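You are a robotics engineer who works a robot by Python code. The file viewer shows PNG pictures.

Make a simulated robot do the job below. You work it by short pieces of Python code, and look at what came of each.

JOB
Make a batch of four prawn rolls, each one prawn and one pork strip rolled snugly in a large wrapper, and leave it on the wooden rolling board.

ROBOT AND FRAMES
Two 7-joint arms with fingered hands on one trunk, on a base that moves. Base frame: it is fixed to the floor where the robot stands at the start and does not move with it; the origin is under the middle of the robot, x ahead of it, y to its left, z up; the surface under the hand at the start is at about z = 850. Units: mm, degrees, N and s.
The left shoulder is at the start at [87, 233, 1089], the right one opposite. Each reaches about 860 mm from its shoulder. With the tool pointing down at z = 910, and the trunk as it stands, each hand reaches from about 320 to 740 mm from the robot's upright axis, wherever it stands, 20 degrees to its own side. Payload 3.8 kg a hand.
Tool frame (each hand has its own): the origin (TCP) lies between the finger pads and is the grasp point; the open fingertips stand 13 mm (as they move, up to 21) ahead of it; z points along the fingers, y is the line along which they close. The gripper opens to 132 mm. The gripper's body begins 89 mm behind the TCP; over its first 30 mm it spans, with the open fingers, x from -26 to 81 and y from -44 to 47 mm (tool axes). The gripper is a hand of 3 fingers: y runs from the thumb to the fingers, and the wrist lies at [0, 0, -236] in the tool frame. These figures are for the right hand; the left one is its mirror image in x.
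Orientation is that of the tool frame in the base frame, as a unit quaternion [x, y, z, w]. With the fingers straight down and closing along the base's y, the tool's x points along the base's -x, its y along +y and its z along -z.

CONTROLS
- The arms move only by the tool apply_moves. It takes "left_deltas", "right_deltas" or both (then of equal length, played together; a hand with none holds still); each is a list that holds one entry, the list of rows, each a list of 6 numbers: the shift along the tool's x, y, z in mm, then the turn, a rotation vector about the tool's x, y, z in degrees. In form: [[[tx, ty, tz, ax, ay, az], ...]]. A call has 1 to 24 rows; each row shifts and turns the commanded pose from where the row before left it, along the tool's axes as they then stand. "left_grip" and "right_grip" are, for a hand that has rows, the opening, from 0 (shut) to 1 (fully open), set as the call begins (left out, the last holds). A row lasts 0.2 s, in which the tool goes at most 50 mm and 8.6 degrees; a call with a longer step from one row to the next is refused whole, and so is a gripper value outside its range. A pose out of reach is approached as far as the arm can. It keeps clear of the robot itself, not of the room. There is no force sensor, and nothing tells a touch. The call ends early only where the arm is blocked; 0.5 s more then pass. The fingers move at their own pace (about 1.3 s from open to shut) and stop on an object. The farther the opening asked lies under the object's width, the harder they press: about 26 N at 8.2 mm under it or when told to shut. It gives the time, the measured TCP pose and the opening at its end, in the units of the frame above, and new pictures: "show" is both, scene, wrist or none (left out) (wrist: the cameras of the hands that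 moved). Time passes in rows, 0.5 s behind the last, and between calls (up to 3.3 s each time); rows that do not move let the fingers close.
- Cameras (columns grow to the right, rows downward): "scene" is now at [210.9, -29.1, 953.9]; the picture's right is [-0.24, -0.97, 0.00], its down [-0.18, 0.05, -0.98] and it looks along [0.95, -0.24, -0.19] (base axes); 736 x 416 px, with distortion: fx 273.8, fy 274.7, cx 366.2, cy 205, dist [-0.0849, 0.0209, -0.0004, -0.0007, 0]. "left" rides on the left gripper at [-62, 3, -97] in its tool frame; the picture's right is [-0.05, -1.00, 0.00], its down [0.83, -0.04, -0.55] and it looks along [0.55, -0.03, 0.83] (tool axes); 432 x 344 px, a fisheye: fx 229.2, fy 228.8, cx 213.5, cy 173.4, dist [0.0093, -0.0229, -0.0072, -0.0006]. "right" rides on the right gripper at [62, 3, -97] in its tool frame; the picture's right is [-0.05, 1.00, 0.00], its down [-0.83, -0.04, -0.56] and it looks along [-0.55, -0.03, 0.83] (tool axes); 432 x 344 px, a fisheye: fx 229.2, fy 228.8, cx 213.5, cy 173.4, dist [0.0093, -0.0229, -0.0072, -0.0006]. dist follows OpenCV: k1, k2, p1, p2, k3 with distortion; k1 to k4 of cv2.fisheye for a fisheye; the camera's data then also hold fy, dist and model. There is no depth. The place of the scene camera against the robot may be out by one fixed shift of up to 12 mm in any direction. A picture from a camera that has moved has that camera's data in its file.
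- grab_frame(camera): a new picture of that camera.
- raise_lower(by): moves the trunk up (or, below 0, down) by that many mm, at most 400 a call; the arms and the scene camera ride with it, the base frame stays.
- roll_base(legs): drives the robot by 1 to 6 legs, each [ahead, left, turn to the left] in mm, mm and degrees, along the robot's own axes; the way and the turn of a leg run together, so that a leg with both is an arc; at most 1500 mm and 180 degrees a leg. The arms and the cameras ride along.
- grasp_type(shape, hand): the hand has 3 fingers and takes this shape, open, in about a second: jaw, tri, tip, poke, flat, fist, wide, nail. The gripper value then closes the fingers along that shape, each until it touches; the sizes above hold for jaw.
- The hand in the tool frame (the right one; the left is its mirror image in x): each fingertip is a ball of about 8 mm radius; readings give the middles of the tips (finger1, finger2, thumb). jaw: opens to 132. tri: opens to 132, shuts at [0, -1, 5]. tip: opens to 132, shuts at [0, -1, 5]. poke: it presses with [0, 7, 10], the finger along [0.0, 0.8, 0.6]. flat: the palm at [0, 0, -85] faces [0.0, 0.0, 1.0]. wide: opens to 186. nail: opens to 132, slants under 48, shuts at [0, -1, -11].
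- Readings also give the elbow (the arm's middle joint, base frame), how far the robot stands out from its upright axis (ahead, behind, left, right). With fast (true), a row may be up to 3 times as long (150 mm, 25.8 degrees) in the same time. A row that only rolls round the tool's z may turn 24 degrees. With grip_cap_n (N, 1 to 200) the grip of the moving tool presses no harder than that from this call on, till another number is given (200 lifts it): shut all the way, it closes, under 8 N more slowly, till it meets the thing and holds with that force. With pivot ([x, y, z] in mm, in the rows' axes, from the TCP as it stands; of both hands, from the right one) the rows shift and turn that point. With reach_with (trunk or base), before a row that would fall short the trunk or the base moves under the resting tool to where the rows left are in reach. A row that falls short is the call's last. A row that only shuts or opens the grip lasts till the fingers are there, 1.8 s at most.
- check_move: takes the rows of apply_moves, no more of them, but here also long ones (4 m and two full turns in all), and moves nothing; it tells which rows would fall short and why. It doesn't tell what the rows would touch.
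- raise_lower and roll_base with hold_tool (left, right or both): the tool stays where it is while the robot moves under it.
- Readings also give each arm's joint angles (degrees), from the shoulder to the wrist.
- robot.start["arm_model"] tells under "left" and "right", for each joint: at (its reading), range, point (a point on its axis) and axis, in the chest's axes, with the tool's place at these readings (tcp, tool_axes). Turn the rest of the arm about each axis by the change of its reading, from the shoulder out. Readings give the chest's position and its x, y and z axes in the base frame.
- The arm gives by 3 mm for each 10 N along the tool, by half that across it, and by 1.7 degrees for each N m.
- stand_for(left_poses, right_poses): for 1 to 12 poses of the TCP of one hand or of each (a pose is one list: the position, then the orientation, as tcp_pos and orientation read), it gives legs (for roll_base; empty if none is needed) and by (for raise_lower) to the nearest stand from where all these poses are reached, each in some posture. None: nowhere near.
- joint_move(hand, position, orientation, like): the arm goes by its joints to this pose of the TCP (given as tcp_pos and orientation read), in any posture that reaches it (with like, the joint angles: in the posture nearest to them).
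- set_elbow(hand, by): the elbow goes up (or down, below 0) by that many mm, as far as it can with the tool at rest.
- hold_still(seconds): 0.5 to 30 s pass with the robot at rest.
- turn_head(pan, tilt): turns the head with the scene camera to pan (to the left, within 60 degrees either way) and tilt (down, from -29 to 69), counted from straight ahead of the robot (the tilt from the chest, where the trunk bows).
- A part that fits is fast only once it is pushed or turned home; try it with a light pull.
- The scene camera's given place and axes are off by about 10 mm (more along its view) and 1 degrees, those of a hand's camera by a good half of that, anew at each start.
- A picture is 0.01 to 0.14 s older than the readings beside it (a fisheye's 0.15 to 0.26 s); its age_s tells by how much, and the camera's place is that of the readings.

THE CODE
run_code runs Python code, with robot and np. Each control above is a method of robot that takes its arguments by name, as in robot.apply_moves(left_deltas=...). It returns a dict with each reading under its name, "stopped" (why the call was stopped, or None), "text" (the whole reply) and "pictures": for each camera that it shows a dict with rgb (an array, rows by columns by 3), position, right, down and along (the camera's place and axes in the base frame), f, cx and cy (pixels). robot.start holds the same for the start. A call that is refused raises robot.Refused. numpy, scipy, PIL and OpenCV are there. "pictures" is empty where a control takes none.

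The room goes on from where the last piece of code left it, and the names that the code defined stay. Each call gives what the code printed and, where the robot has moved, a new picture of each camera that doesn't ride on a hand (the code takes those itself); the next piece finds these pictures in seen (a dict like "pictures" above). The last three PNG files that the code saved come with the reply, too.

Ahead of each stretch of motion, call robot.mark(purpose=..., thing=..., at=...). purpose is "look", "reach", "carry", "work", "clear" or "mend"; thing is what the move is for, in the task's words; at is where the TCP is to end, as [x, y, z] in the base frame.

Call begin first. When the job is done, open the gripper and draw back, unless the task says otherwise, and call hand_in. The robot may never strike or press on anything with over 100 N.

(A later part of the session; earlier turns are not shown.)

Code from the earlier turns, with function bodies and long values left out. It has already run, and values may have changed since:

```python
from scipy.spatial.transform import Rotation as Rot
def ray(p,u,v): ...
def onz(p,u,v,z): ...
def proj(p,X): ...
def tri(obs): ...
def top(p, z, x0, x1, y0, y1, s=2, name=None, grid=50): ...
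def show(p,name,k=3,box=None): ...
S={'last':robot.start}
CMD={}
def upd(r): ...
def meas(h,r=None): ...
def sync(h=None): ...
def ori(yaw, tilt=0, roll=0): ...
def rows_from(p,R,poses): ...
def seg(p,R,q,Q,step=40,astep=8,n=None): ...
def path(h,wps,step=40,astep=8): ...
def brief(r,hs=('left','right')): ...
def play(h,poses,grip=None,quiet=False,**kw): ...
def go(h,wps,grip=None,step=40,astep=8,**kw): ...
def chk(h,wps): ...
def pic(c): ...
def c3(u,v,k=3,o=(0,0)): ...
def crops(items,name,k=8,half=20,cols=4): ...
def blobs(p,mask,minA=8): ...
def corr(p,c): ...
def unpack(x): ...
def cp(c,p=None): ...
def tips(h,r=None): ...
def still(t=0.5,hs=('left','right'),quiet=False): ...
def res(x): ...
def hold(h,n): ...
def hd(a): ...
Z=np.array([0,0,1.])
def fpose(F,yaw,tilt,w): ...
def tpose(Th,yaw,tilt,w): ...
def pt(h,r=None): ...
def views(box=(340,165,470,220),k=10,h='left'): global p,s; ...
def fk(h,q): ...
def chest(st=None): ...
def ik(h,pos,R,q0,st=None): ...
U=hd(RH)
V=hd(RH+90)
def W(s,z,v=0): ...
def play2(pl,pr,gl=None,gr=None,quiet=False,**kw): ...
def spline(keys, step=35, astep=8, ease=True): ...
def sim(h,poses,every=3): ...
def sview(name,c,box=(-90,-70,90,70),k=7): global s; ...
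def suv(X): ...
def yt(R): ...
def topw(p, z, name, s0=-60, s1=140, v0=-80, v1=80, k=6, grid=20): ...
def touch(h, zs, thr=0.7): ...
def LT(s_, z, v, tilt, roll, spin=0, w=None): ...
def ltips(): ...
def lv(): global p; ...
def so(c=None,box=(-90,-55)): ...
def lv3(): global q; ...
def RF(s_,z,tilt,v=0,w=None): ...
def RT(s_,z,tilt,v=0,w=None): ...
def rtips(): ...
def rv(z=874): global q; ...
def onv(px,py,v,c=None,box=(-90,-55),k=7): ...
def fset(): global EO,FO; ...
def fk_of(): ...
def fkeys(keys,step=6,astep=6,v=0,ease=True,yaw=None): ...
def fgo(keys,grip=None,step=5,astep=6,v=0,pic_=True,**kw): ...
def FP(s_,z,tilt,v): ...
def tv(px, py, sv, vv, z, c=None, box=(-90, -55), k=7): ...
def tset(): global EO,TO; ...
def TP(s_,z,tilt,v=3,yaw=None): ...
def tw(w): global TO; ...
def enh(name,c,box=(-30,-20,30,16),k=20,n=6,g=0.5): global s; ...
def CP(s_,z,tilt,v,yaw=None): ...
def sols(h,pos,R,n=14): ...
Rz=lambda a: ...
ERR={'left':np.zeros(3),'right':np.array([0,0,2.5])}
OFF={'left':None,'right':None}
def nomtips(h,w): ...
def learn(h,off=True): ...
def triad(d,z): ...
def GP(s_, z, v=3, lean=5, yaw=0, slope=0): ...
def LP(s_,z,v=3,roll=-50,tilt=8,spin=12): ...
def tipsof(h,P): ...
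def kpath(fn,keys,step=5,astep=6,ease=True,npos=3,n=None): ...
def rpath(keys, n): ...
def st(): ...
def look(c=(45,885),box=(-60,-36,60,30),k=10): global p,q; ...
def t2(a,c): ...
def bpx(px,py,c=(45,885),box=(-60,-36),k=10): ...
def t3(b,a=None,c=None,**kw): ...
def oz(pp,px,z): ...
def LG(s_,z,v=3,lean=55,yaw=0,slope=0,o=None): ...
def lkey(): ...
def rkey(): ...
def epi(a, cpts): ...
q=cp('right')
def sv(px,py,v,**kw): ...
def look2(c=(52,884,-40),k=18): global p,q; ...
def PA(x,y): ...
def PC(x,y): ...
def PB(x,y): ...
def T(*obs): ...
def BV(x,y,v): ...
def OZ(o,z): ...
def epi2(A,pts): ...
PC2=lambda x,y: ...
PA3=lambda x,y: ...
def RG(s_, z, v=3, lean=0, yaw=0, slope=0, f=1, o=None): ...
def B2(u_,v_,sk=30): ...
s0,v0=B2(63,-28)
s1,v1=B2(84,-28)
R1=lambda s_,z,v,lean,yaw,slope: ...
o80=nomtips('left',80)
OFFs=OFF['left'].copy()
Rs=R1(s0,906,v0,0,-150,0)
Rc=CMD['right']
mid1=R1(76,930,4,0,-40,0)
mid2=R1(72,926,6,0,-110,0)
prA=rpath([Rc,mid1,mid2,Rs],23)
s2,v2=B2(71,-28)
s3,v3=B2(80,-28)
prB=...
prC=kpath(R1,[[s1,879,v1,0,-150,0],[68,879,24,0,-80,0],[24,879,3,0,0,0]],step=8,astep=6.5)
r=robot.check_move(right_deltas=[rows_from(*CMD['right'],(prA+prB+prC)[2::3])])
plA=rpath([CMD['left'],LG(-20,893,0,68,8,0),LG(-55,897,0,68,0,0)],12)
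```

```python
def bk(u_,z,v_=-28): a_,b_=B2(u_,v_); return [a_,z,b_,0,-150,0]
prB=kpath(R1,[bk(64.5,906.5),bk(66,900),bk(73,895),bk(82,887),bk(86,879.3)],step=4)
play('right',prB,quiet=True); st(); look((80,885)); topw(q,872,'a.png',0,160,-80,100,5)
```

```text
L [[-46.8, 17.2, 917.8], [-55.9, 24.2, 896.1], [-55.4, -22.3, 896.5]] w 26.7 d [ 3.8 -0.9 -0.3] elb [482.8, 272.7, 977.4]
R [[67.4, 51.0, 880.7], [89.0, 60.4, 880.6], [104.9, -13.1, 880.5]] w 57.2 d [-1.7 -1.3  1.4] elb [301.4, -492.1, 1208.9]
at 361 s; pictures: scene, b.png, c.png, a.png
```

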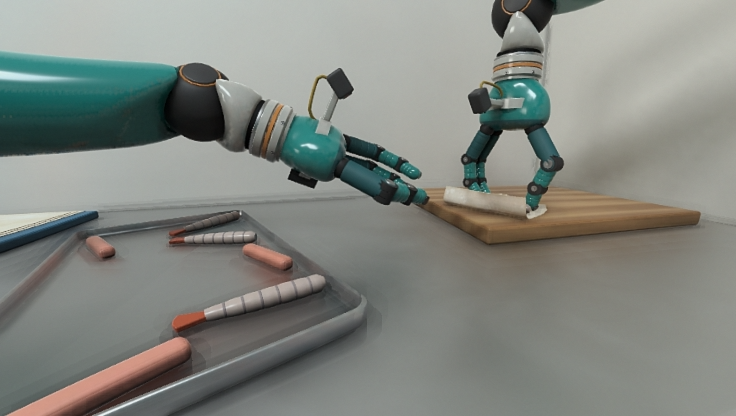

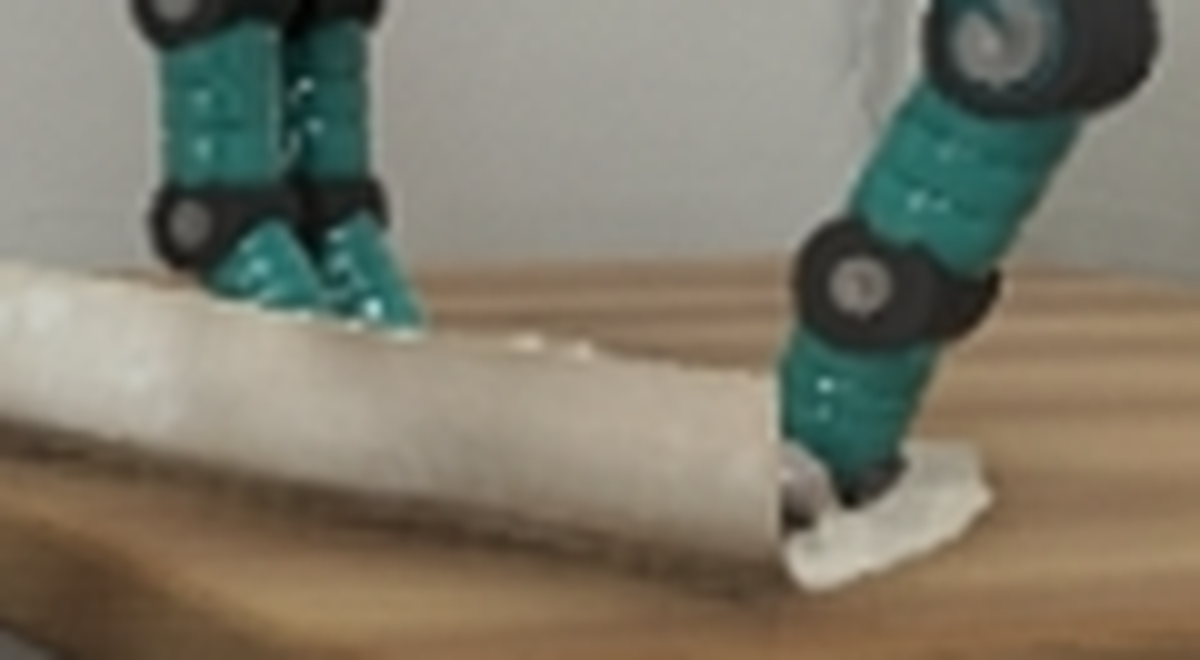

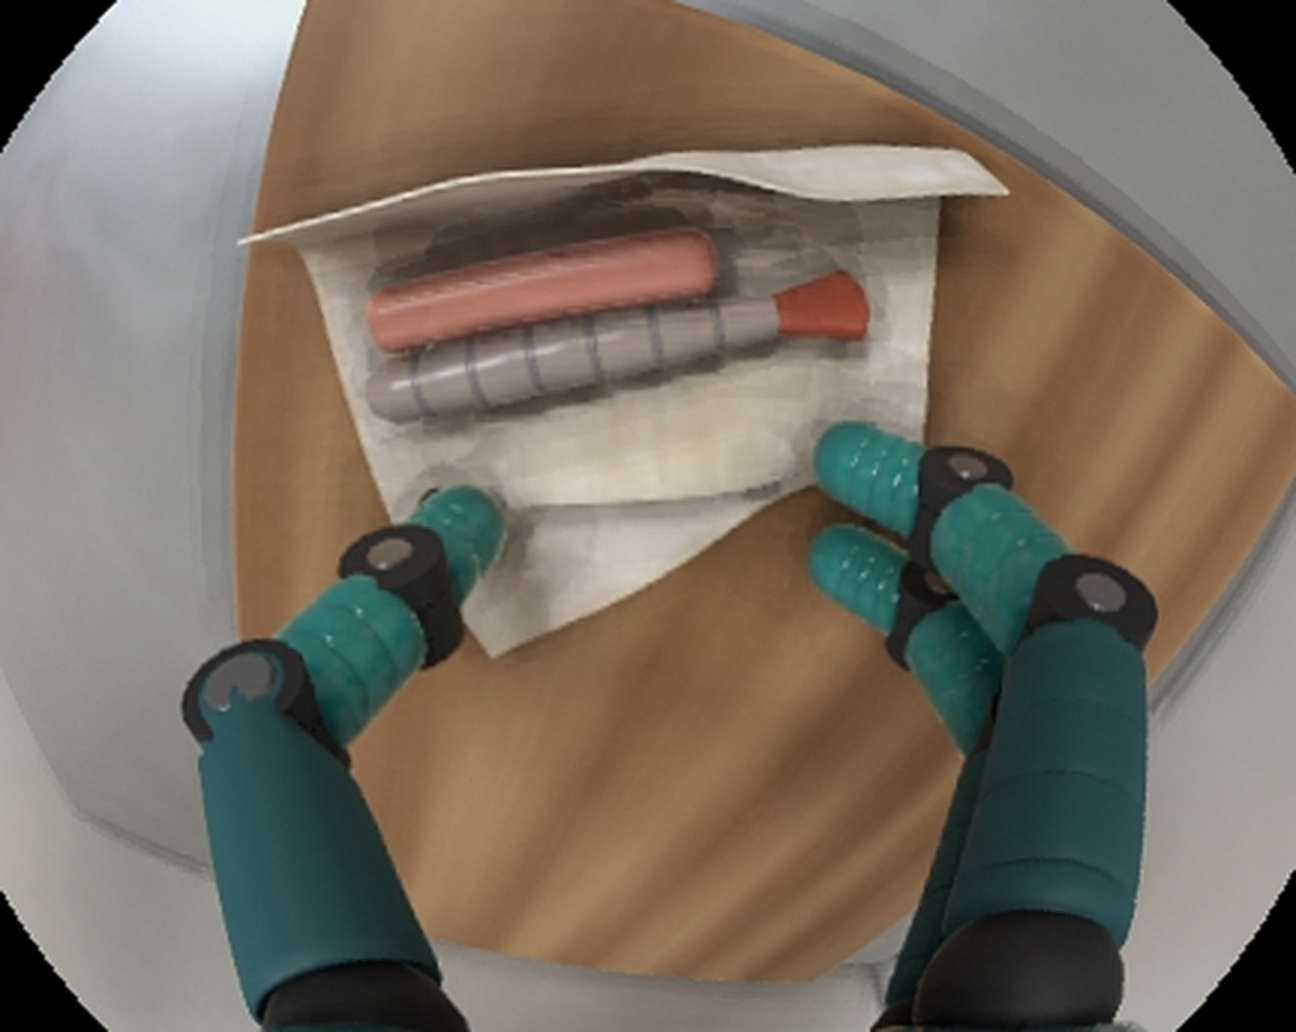

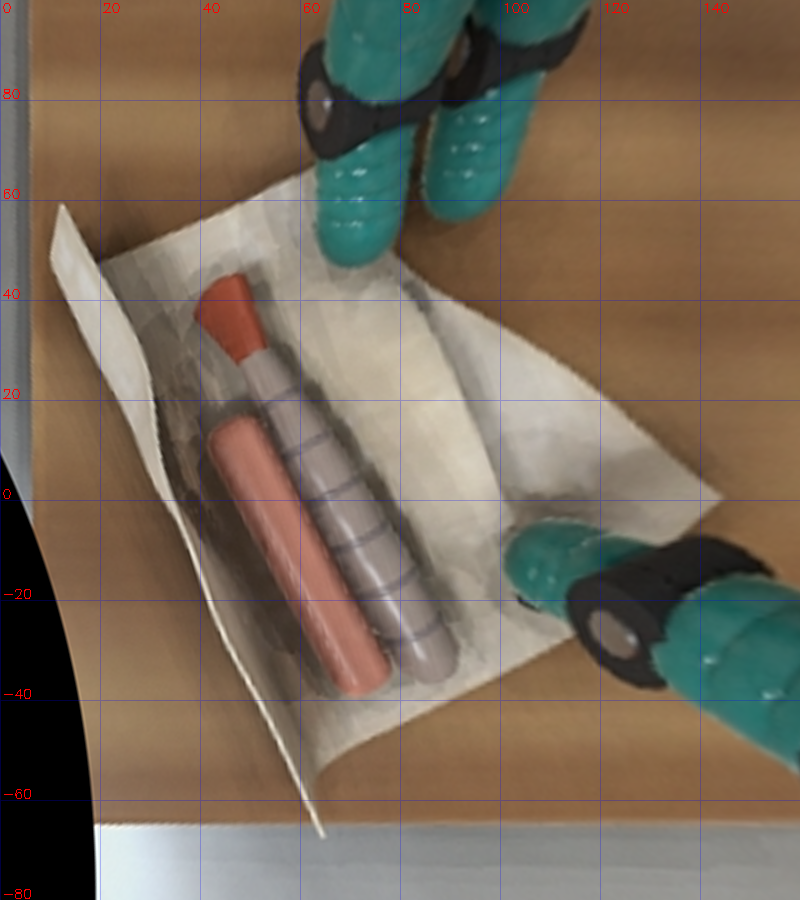

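```python
Tn=np.array(tipsof('right',CMD['right']))[2]; print(Tn)
def RTH(s_,z,v,lean,yaw,slope):
    P_=RG(0,0,0,lean,yaw,slope,0); return (W(s_,z,v)+ERR['right']-P_[1].apply(OFF['right'][2]),P_[1])
pr=kpath(RTH,[[Tn[0],Tn[2],Tn[1],0,-150,0],[Tn[0],Tn[2]+0.1,Tn[1],0,-146,-5],[Tn[0],Tn[2]+0.3,Tn[1],0,-139,-12],[Tn[0],Tn[2]+0.3,Tn[1],0,-137,-19]],step=4,astep=4)
for a_ in pr: print(tipsof('right',a_))
play('right',pr,quiet=True); st(); look((80,885)); topw(q,872,'a.png',0,160,-80,100,5)
```

```text
[107.1 -13.5 879.3]
[[68.3, 50.0, 881.9], [89.7, 59.8, 882.0], [107.1, -13.5, 879.3]]
[[64.8, 47.3, 887.0], [85.6, 58.4, 886.9], [107.1, -13.5, 879.4]]
[[61.1, 43.8, 891.5], [81.1, 56.3, 891.2], [107.1, -13.5, 879.5]]
[[59.1, 40.8, 896.5], [78.4, 54.3, 896.1], [107.1, -13.5, 879.6]]
[[58.7, 38.7, 901.4], [77.8, 52.7, 900.8], [107.1, -13.5, 879.6]]
[[59.1, 38.0, 903.8], [78.1, 52.0, 903.1], [107.1, -13.5, 879.6]]
L [[-46.6, 17.2, 917.6], [-55.7, 24.2, 896.0], [-55.2, -22.3, 896.4]] w 26.7 d [ 3.8 -0.7 -0.2] elb [482.8, 272.7, 977.4]
R [[56.0, 39.1, 904.9], [76.6, 51.7, 905.5], [105.9, -13.6, 882.5]] w 58.0 d [-1.1 -0.4 -0. ] elb [225.8, -534.4, 1184.5]
at 363 s; pictures: scene, b.png, c.png, a.png
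```

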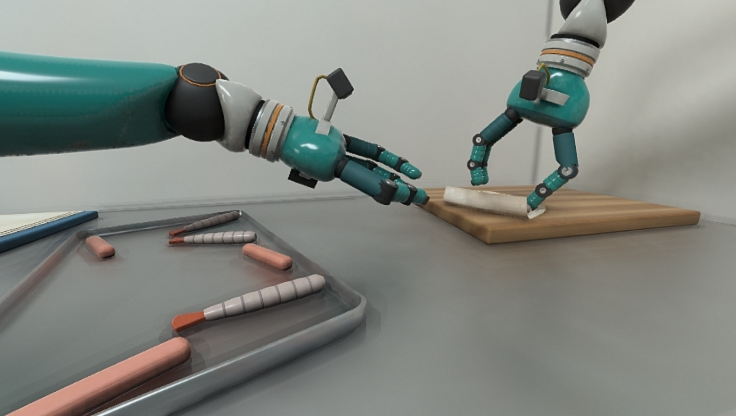

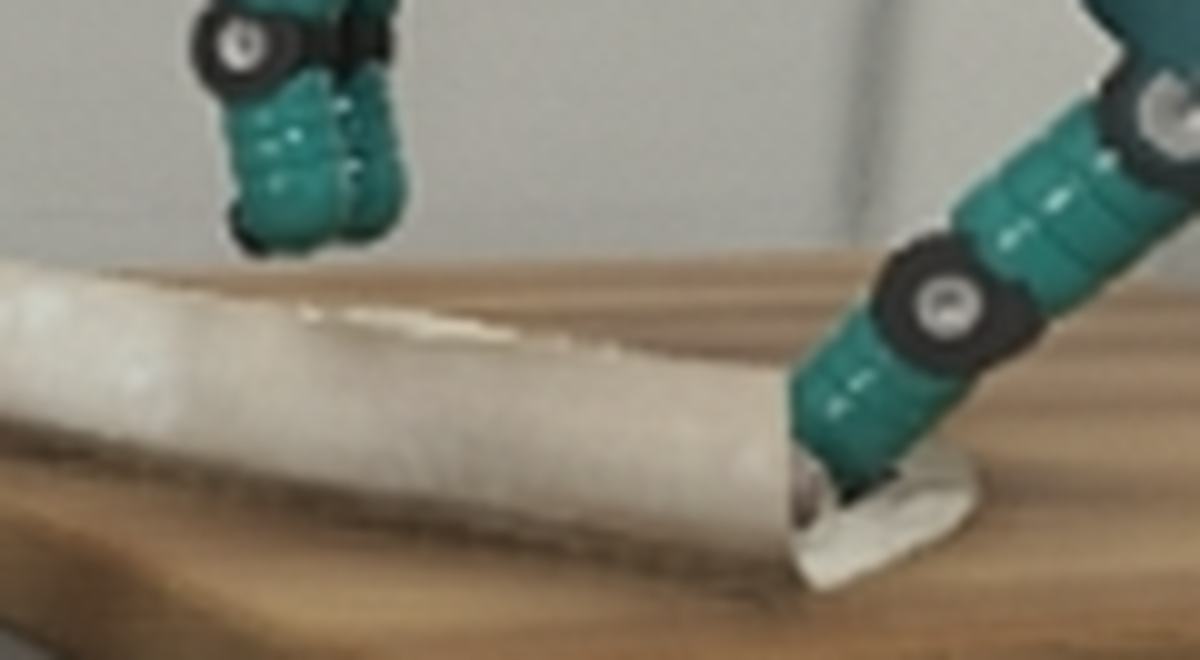

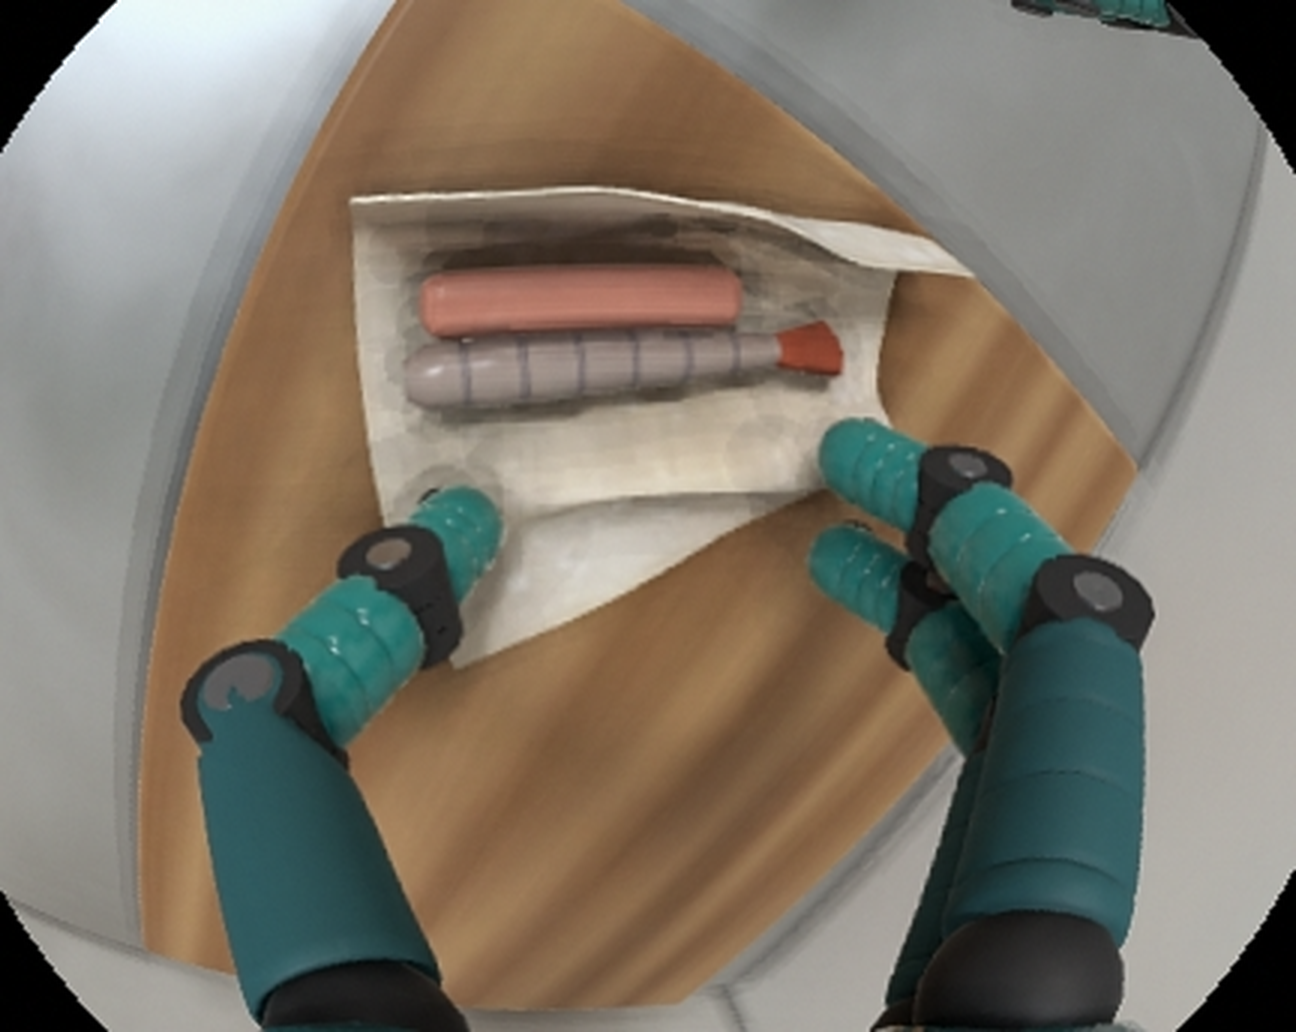

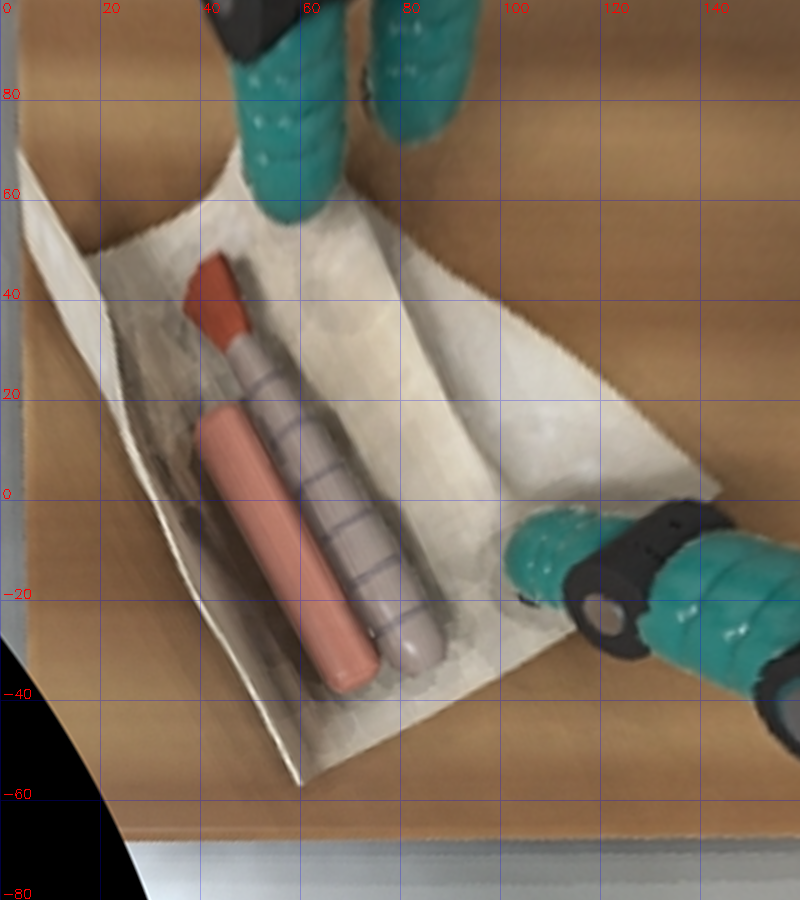

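```python
z0=Tn[2]
pr=kpath(RTH,[[Tn[0],z0+0.3,Tn[1],0,-137,-19],[Tn[0],z0+0.8,Tn[1],0,-147,-20],[Tn[0],z0+0.8,Tn[1],0,-153,-17],[Tn[0],z0+0.5,Tn[1],0,-156,-9],[Tn[0],z0,Tn[1],0,-159,0]],step=4,astep=3.5)
for a_ in pr: print(tipsof('right',a_))
play('right',pr,quiet=True); st(); look((80,885)); topw(q,872,'a.png',0,160,-80,100,5)
```

```text
[[60.7, 39.2, 904.5], [80.1, 52.7, 903.7], [107.1, -13.5, 879.7]]
[[63.9, 41.7, 905.3], [84.1, 54.0, 904.5], [107.1, -13.5, 879.9]]
[[67.2, 44.0, 905.5], [88.0, 55.2, 904.8], [107.1, -13.5, 880.1]]
[[70.5, 46.3, 905.2], [91.9, 56.2, 904.5], [107.1, -13.5, 880.1]]
[[73.7, 48.9, 903.2], [95.7, 57.6, 902.5], [107.1, -13.5, 880.1]]
[[75.8, 51.3, 899.1], [98.1, 59.0, 898.6], [107.1, -13.5, 880.1]]
[[76.5, 52.7, 894.8], [99.0, 60.1, 894.4], [107.1, -13.5, 879.9]]
[[77.4, 54.0, 890.5], [100.0, 60.8, 890.2], [107.1, -13.5, 879.8]]
[[78.6, 55.0, 886.0], [101.3, 61.4, 886.0], [107.1, -13.5, 879.6]]
[[79.8, 55.7, 881.6], [102.6, 61.7, 881.6], [107.1, -13.5, 879.4]]
[[80.4, 56.0, 879.3], [103.3, 61.8, 879.5], [107.1, -13.5, 879.3]]
L [[-46.7, 17.3, 917.8], [-55.9, 24.3, 896.1], [-55.3, -22.2, 896.5]] w 26.7 d [ 3.7 -0.8 -0.3] elb [479.7, 270.8, 977.6]
R [[78.6, 56.6, 878.8], [102.2, 60.9, 881.0], [107.1, -15.5, 881.6]] w 58.5 d [-0.5 -0.2  1.1] elb [299.7, -491.9, 1206.1]
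at 366 s; pictures: scene, b.png, c.png, a.png
```

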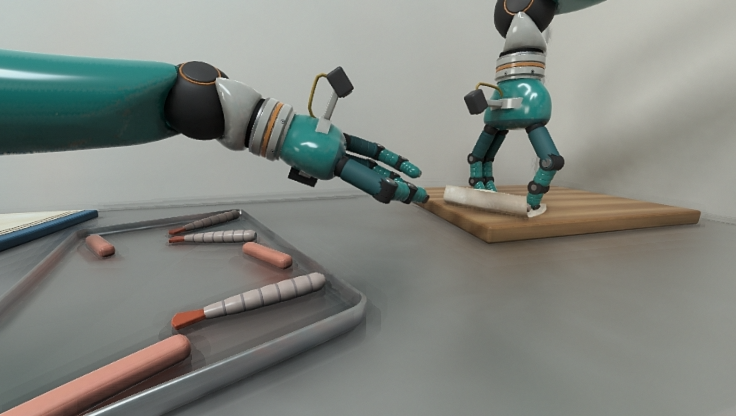

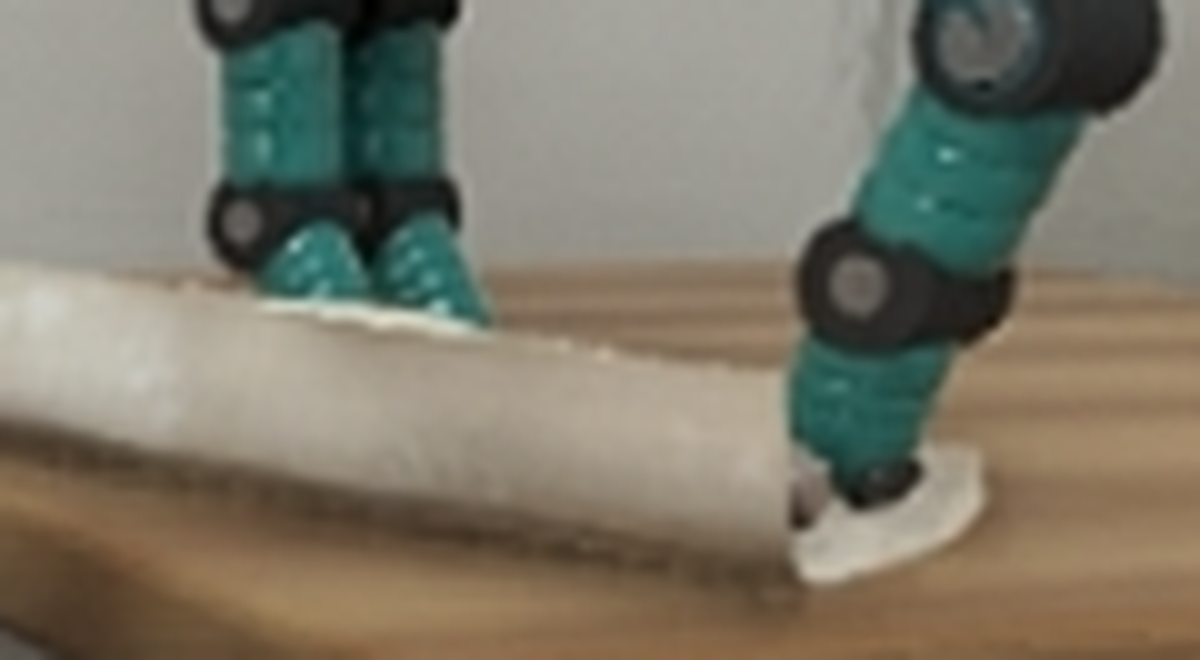

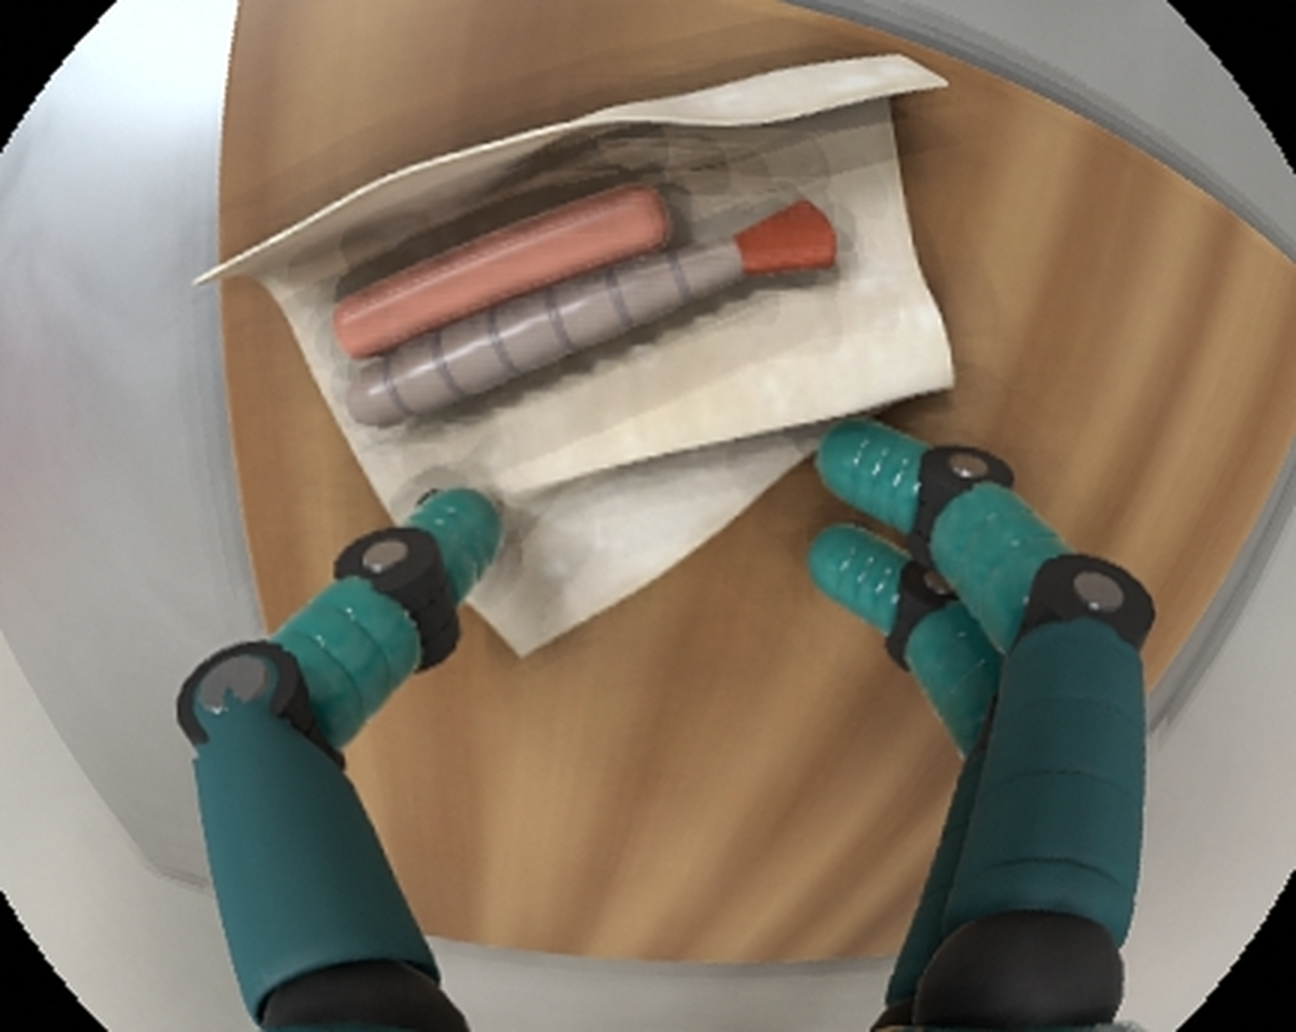

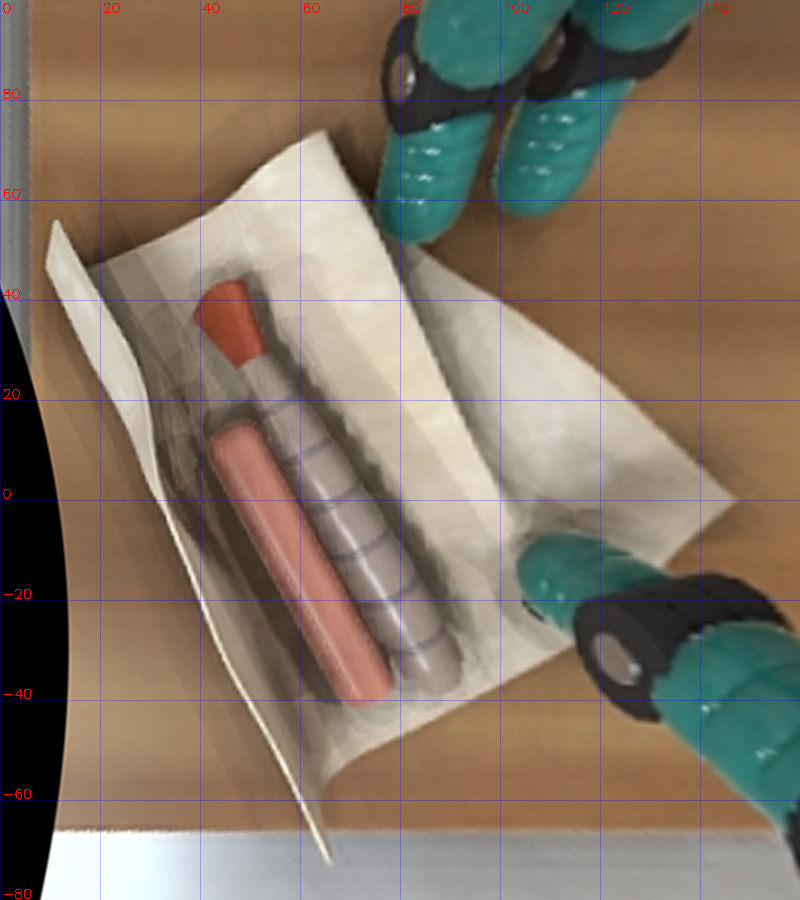

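```python
pr=kpath(RTH,[[Tn[0],z0,Tn[1],0,-159,0],[Tn[0],z0+0.5,Tn[1],0,-157.5,-1.7],[Tn[0],z0+1,Tn[1],0,-150,-4],[Tn[0],z0+1.3,Tn[1],0,-143,-9],[Tn[0],z0+1.5,Tn[1],0,-137,-14]],step=4,astep=3)
print(tipsof('right',pr[-1]))
play('right',pr,quiet=True); st(); look((80,885)); topw(q,872,'a.png',0,160,-80,100,5)
```

```text
[[57.8, 39.3, 898.8], [76.8, 53.3, 898.3], [107.1, -13.5, 880.8]]
L [[-46.6, 17.2, 917.7], [-55.8, 24.2, 896.0], [-55.2, -22.3, 896.4]] w 26.7 d [ 3.8 -0.7 -0.2] elb [479.7, 270.8, 977.6]
R [[55.3, 39.4, 896.2], [75.8, 52.0, 897.2], [106.4, -14.2, 880.2]] w 57.3 d [-0.  -0.3  3.6] elb [248.8, -526.6, 1191.5]
at 368 s; pictures: scene, b.png, c.png, a.png
```

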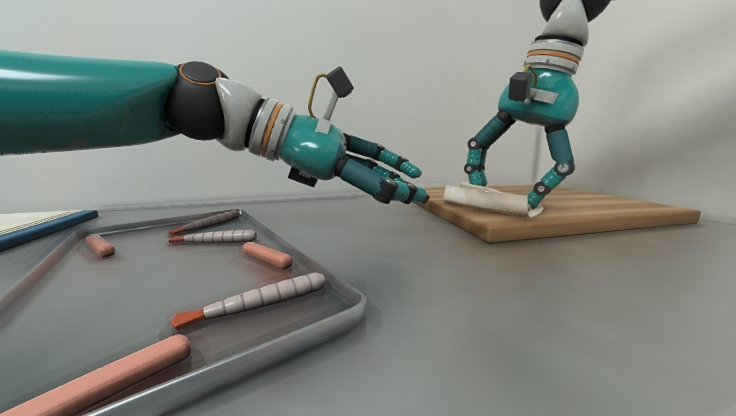

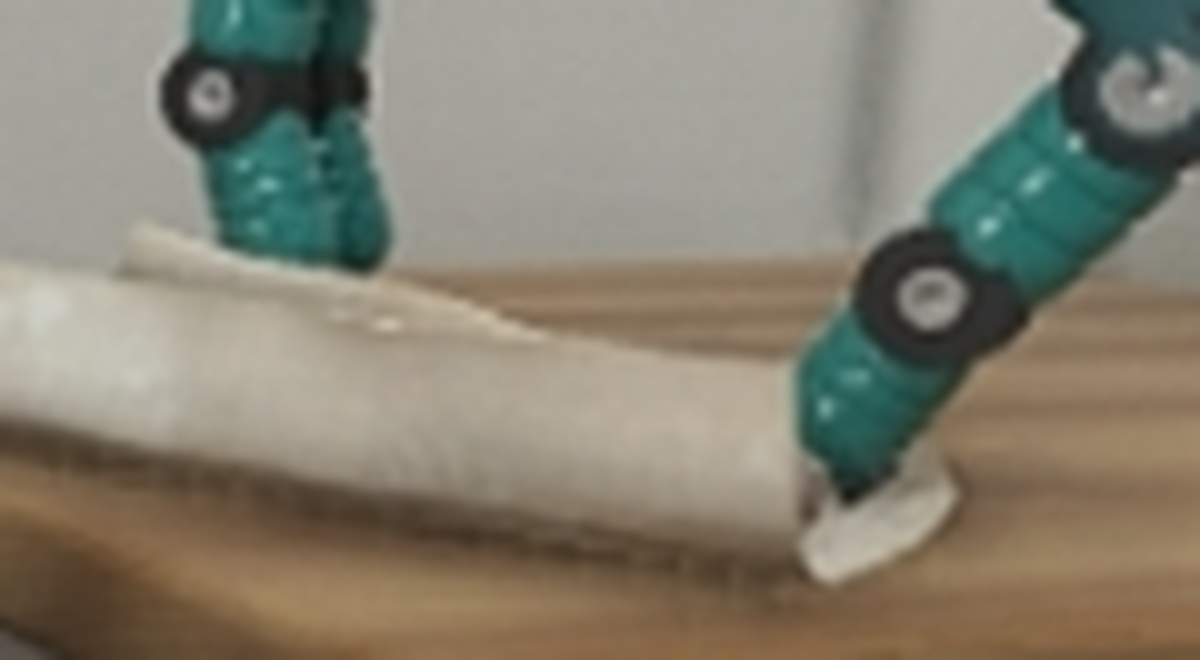

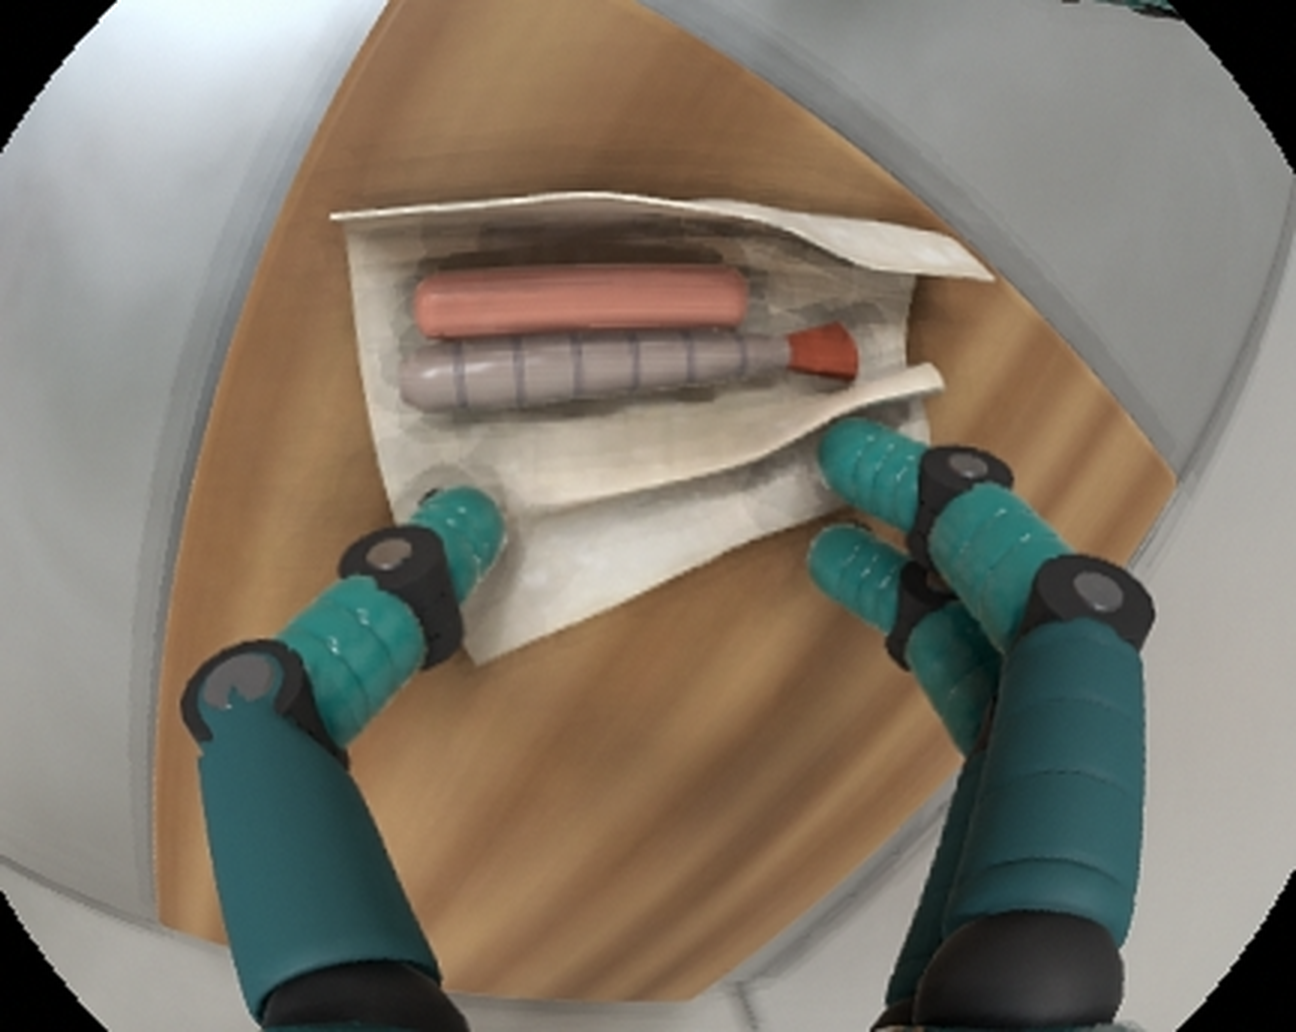

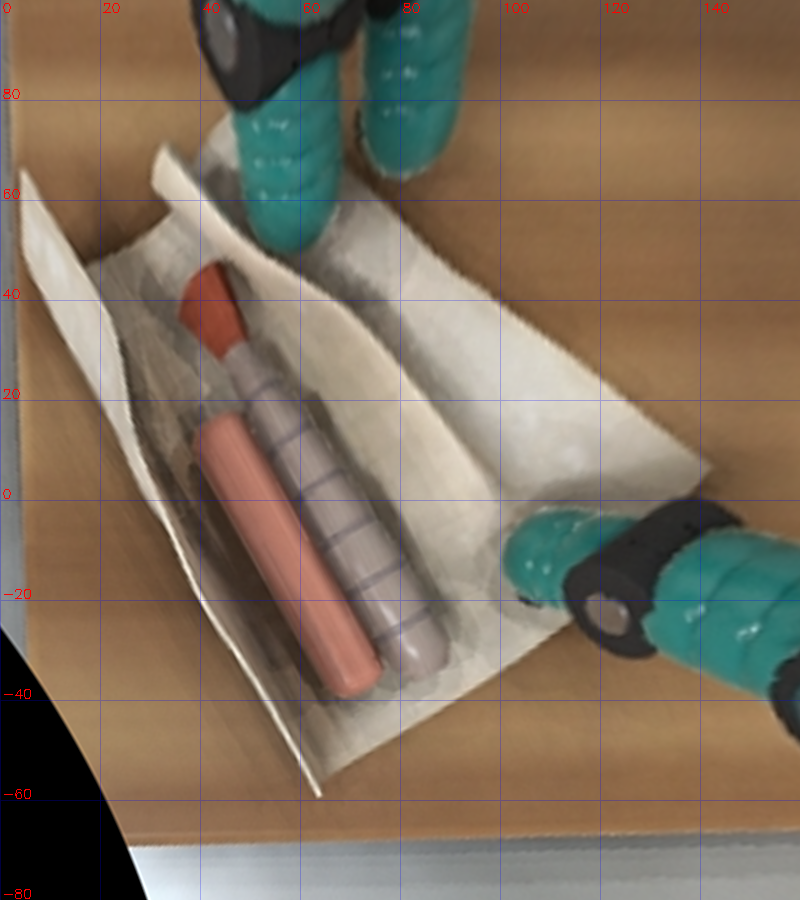

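```python
pr=kpath(RTH,[[Tn[0],z0+1.5,Tn[1],0,-137,-14],[Tn[0],z0+1.2,Tn[1],0,-142,-8],[Tn[0],z0+0.8,Tn[1],0,-148,-2],[Tn[0],z0+0.5,Tn[1],-3,-152,0.3],[Tn[0],z0+0.5,Tn[1],-3,-167,0.3]],step=4,astep=3)
print(tipsof('right',pr[-1]))
play('right',pr,quiet=True); st(); look((80,885)); topw(q,872,'a.png',0,160,-80,100,5)
```

```text
[[90.3, 59.1, 879.4], [113.8, 61.6, 880.8], [107.1, -13.5, 879.8]]
L [[-46.6, 17.3, 917.6], [-55.7, 24.3, 896.0], [-55.2, -22.2, 896.4]] w 26.7 d [ 3.7 -0.7 -0.2] elb [481.3, 271.0, 980.9]
R [[88.9, 59.1, 879.8], [113.0, 60.4, 881.2], [107.0, -14.3, 880.5]] w 58.2 d [-0.1  0.   2.2] elb [302.4, -491.1, 1210.0]
at 370 s; pictures: scene, b.png, c.png, a.png
```

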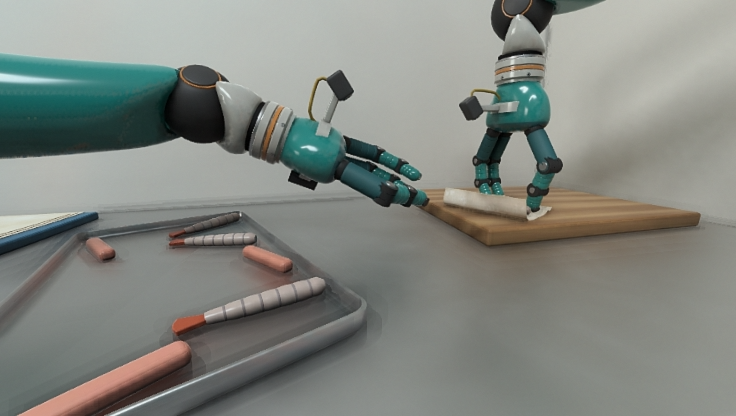

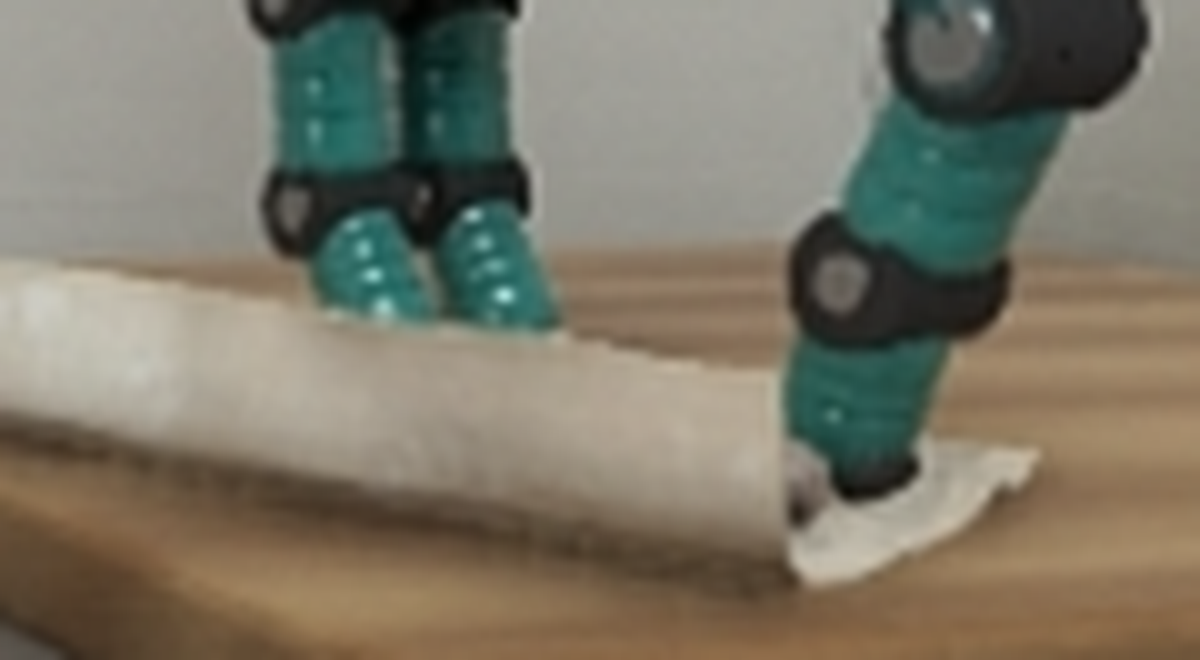

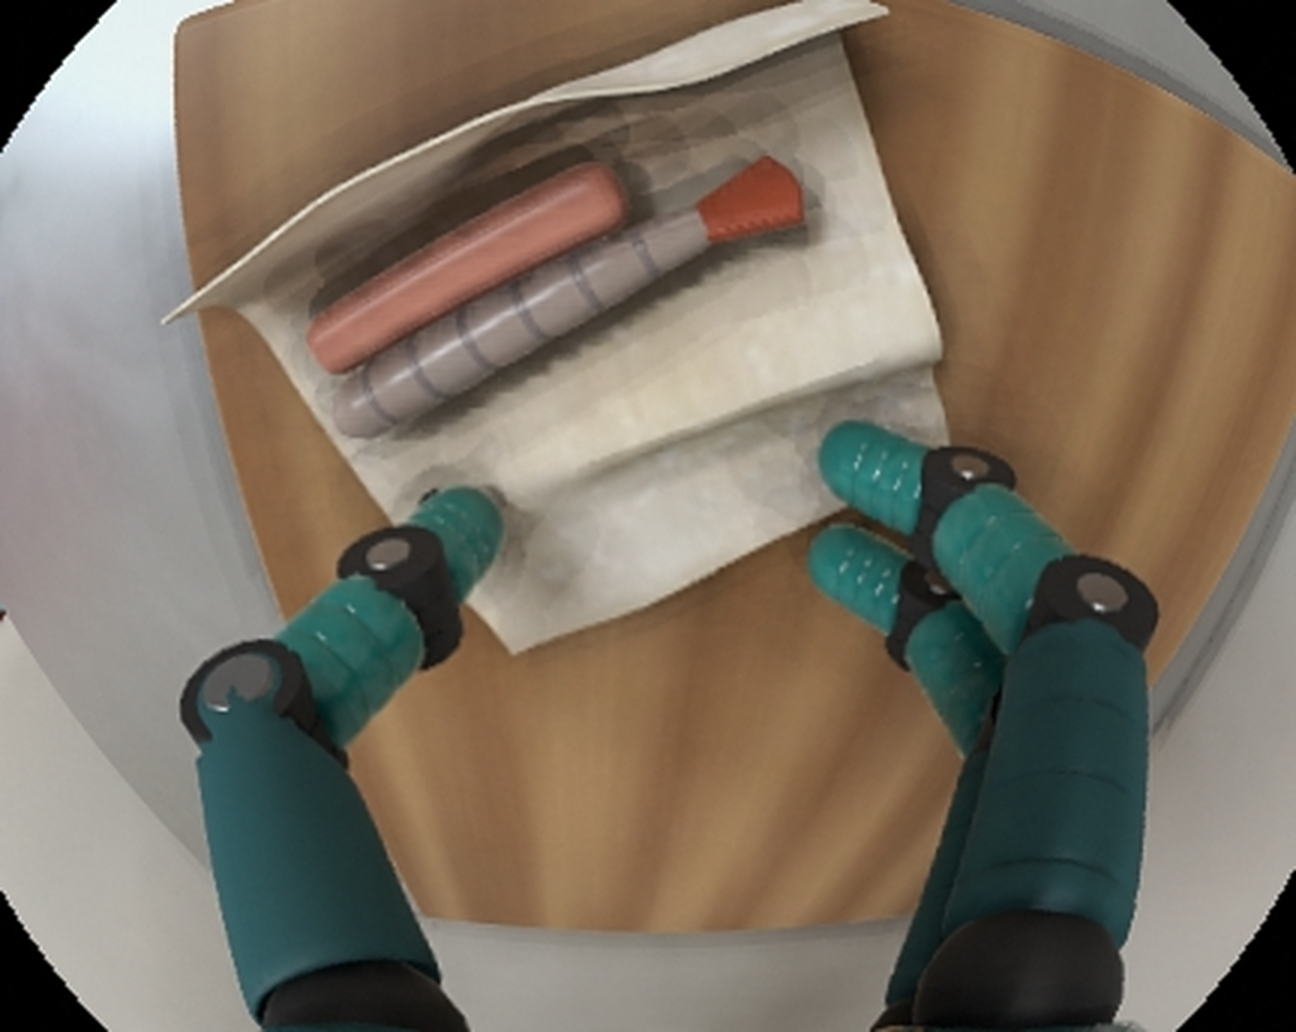

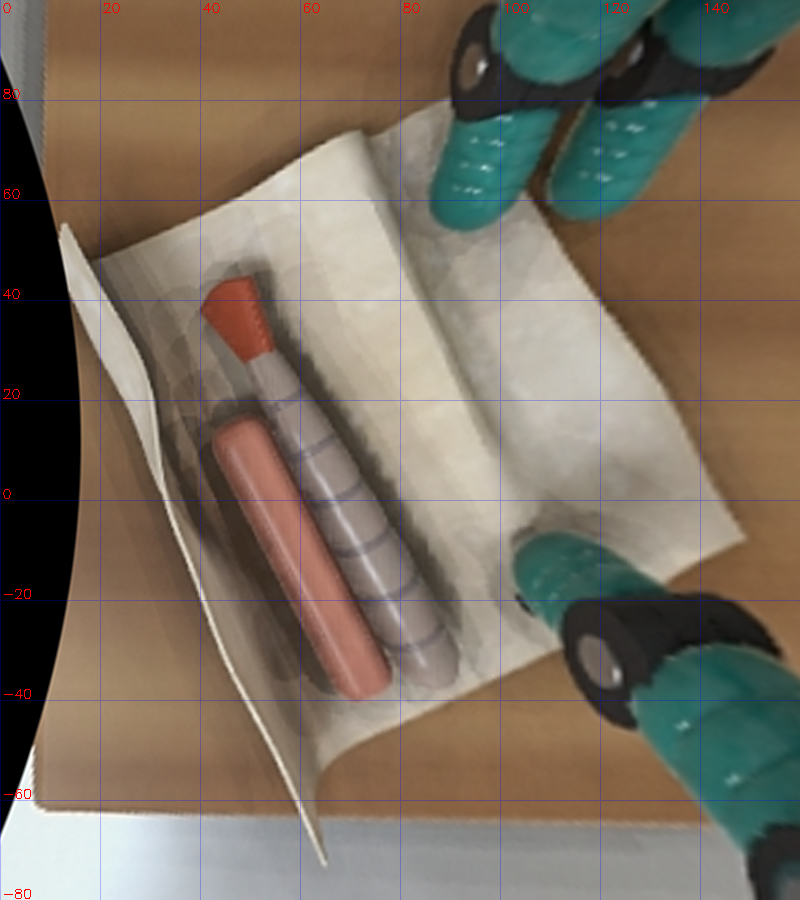

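```python
Tm=np.array(tipsof('right',CMD['right'])); m=(Tm[0]+Tm[2])/2; print(m)
robot.mark(purpose='carry',thing='wrapper with prawn and pork (turn its tail to the board edge)',at=W(20,880,5).tolist())
pr=kpath(R1,[[m[0],879.4,m[1],-3,-167,0.3],[82,879.2,25,-3,-105,0.2],[52,879.2,15,-3,-48,0.1],[20,879.2,5.5,-3,-15,0]],step=7,astep=6.5)
print(len(pr)); 
if len(pr)>24: pr=kpath(R1,[[m[0],879.4,m[1],-3,-167,0.3],[82,879.2,25,-3,-105,0.2],[52,879.2,15,-3,-48,0.1],[20,879.2,5.5,-3,-15,0]],step=7.6,astep=7.1)
print(len(pr))
play('right',pr,quiet=True); st(); look((30,880)); topw(q,872,'a.png',-40,120,-80,90,5)
```

```text
[ 98.7  22.8 879.6]
25
23
L [[-46.6, 17.3, 917.6], [-55.7, 24.3, 896.0], [-55.2, -22.2, 896.4]] w 26.7 d [ 3.7 -0.7 -0.2] elb [480.9, 271.7, 981.1]
R [[11.6, -31.3, 878.6], [-10.4, -21.2, 880.1], [30.3, 41.4, 878.2]] w 57.4 d [-1.6  2.   3.3] elb [326.9, -482.0, 1198.7]
at 376 s; pictures: scene, b.png, c.png, a.png
```

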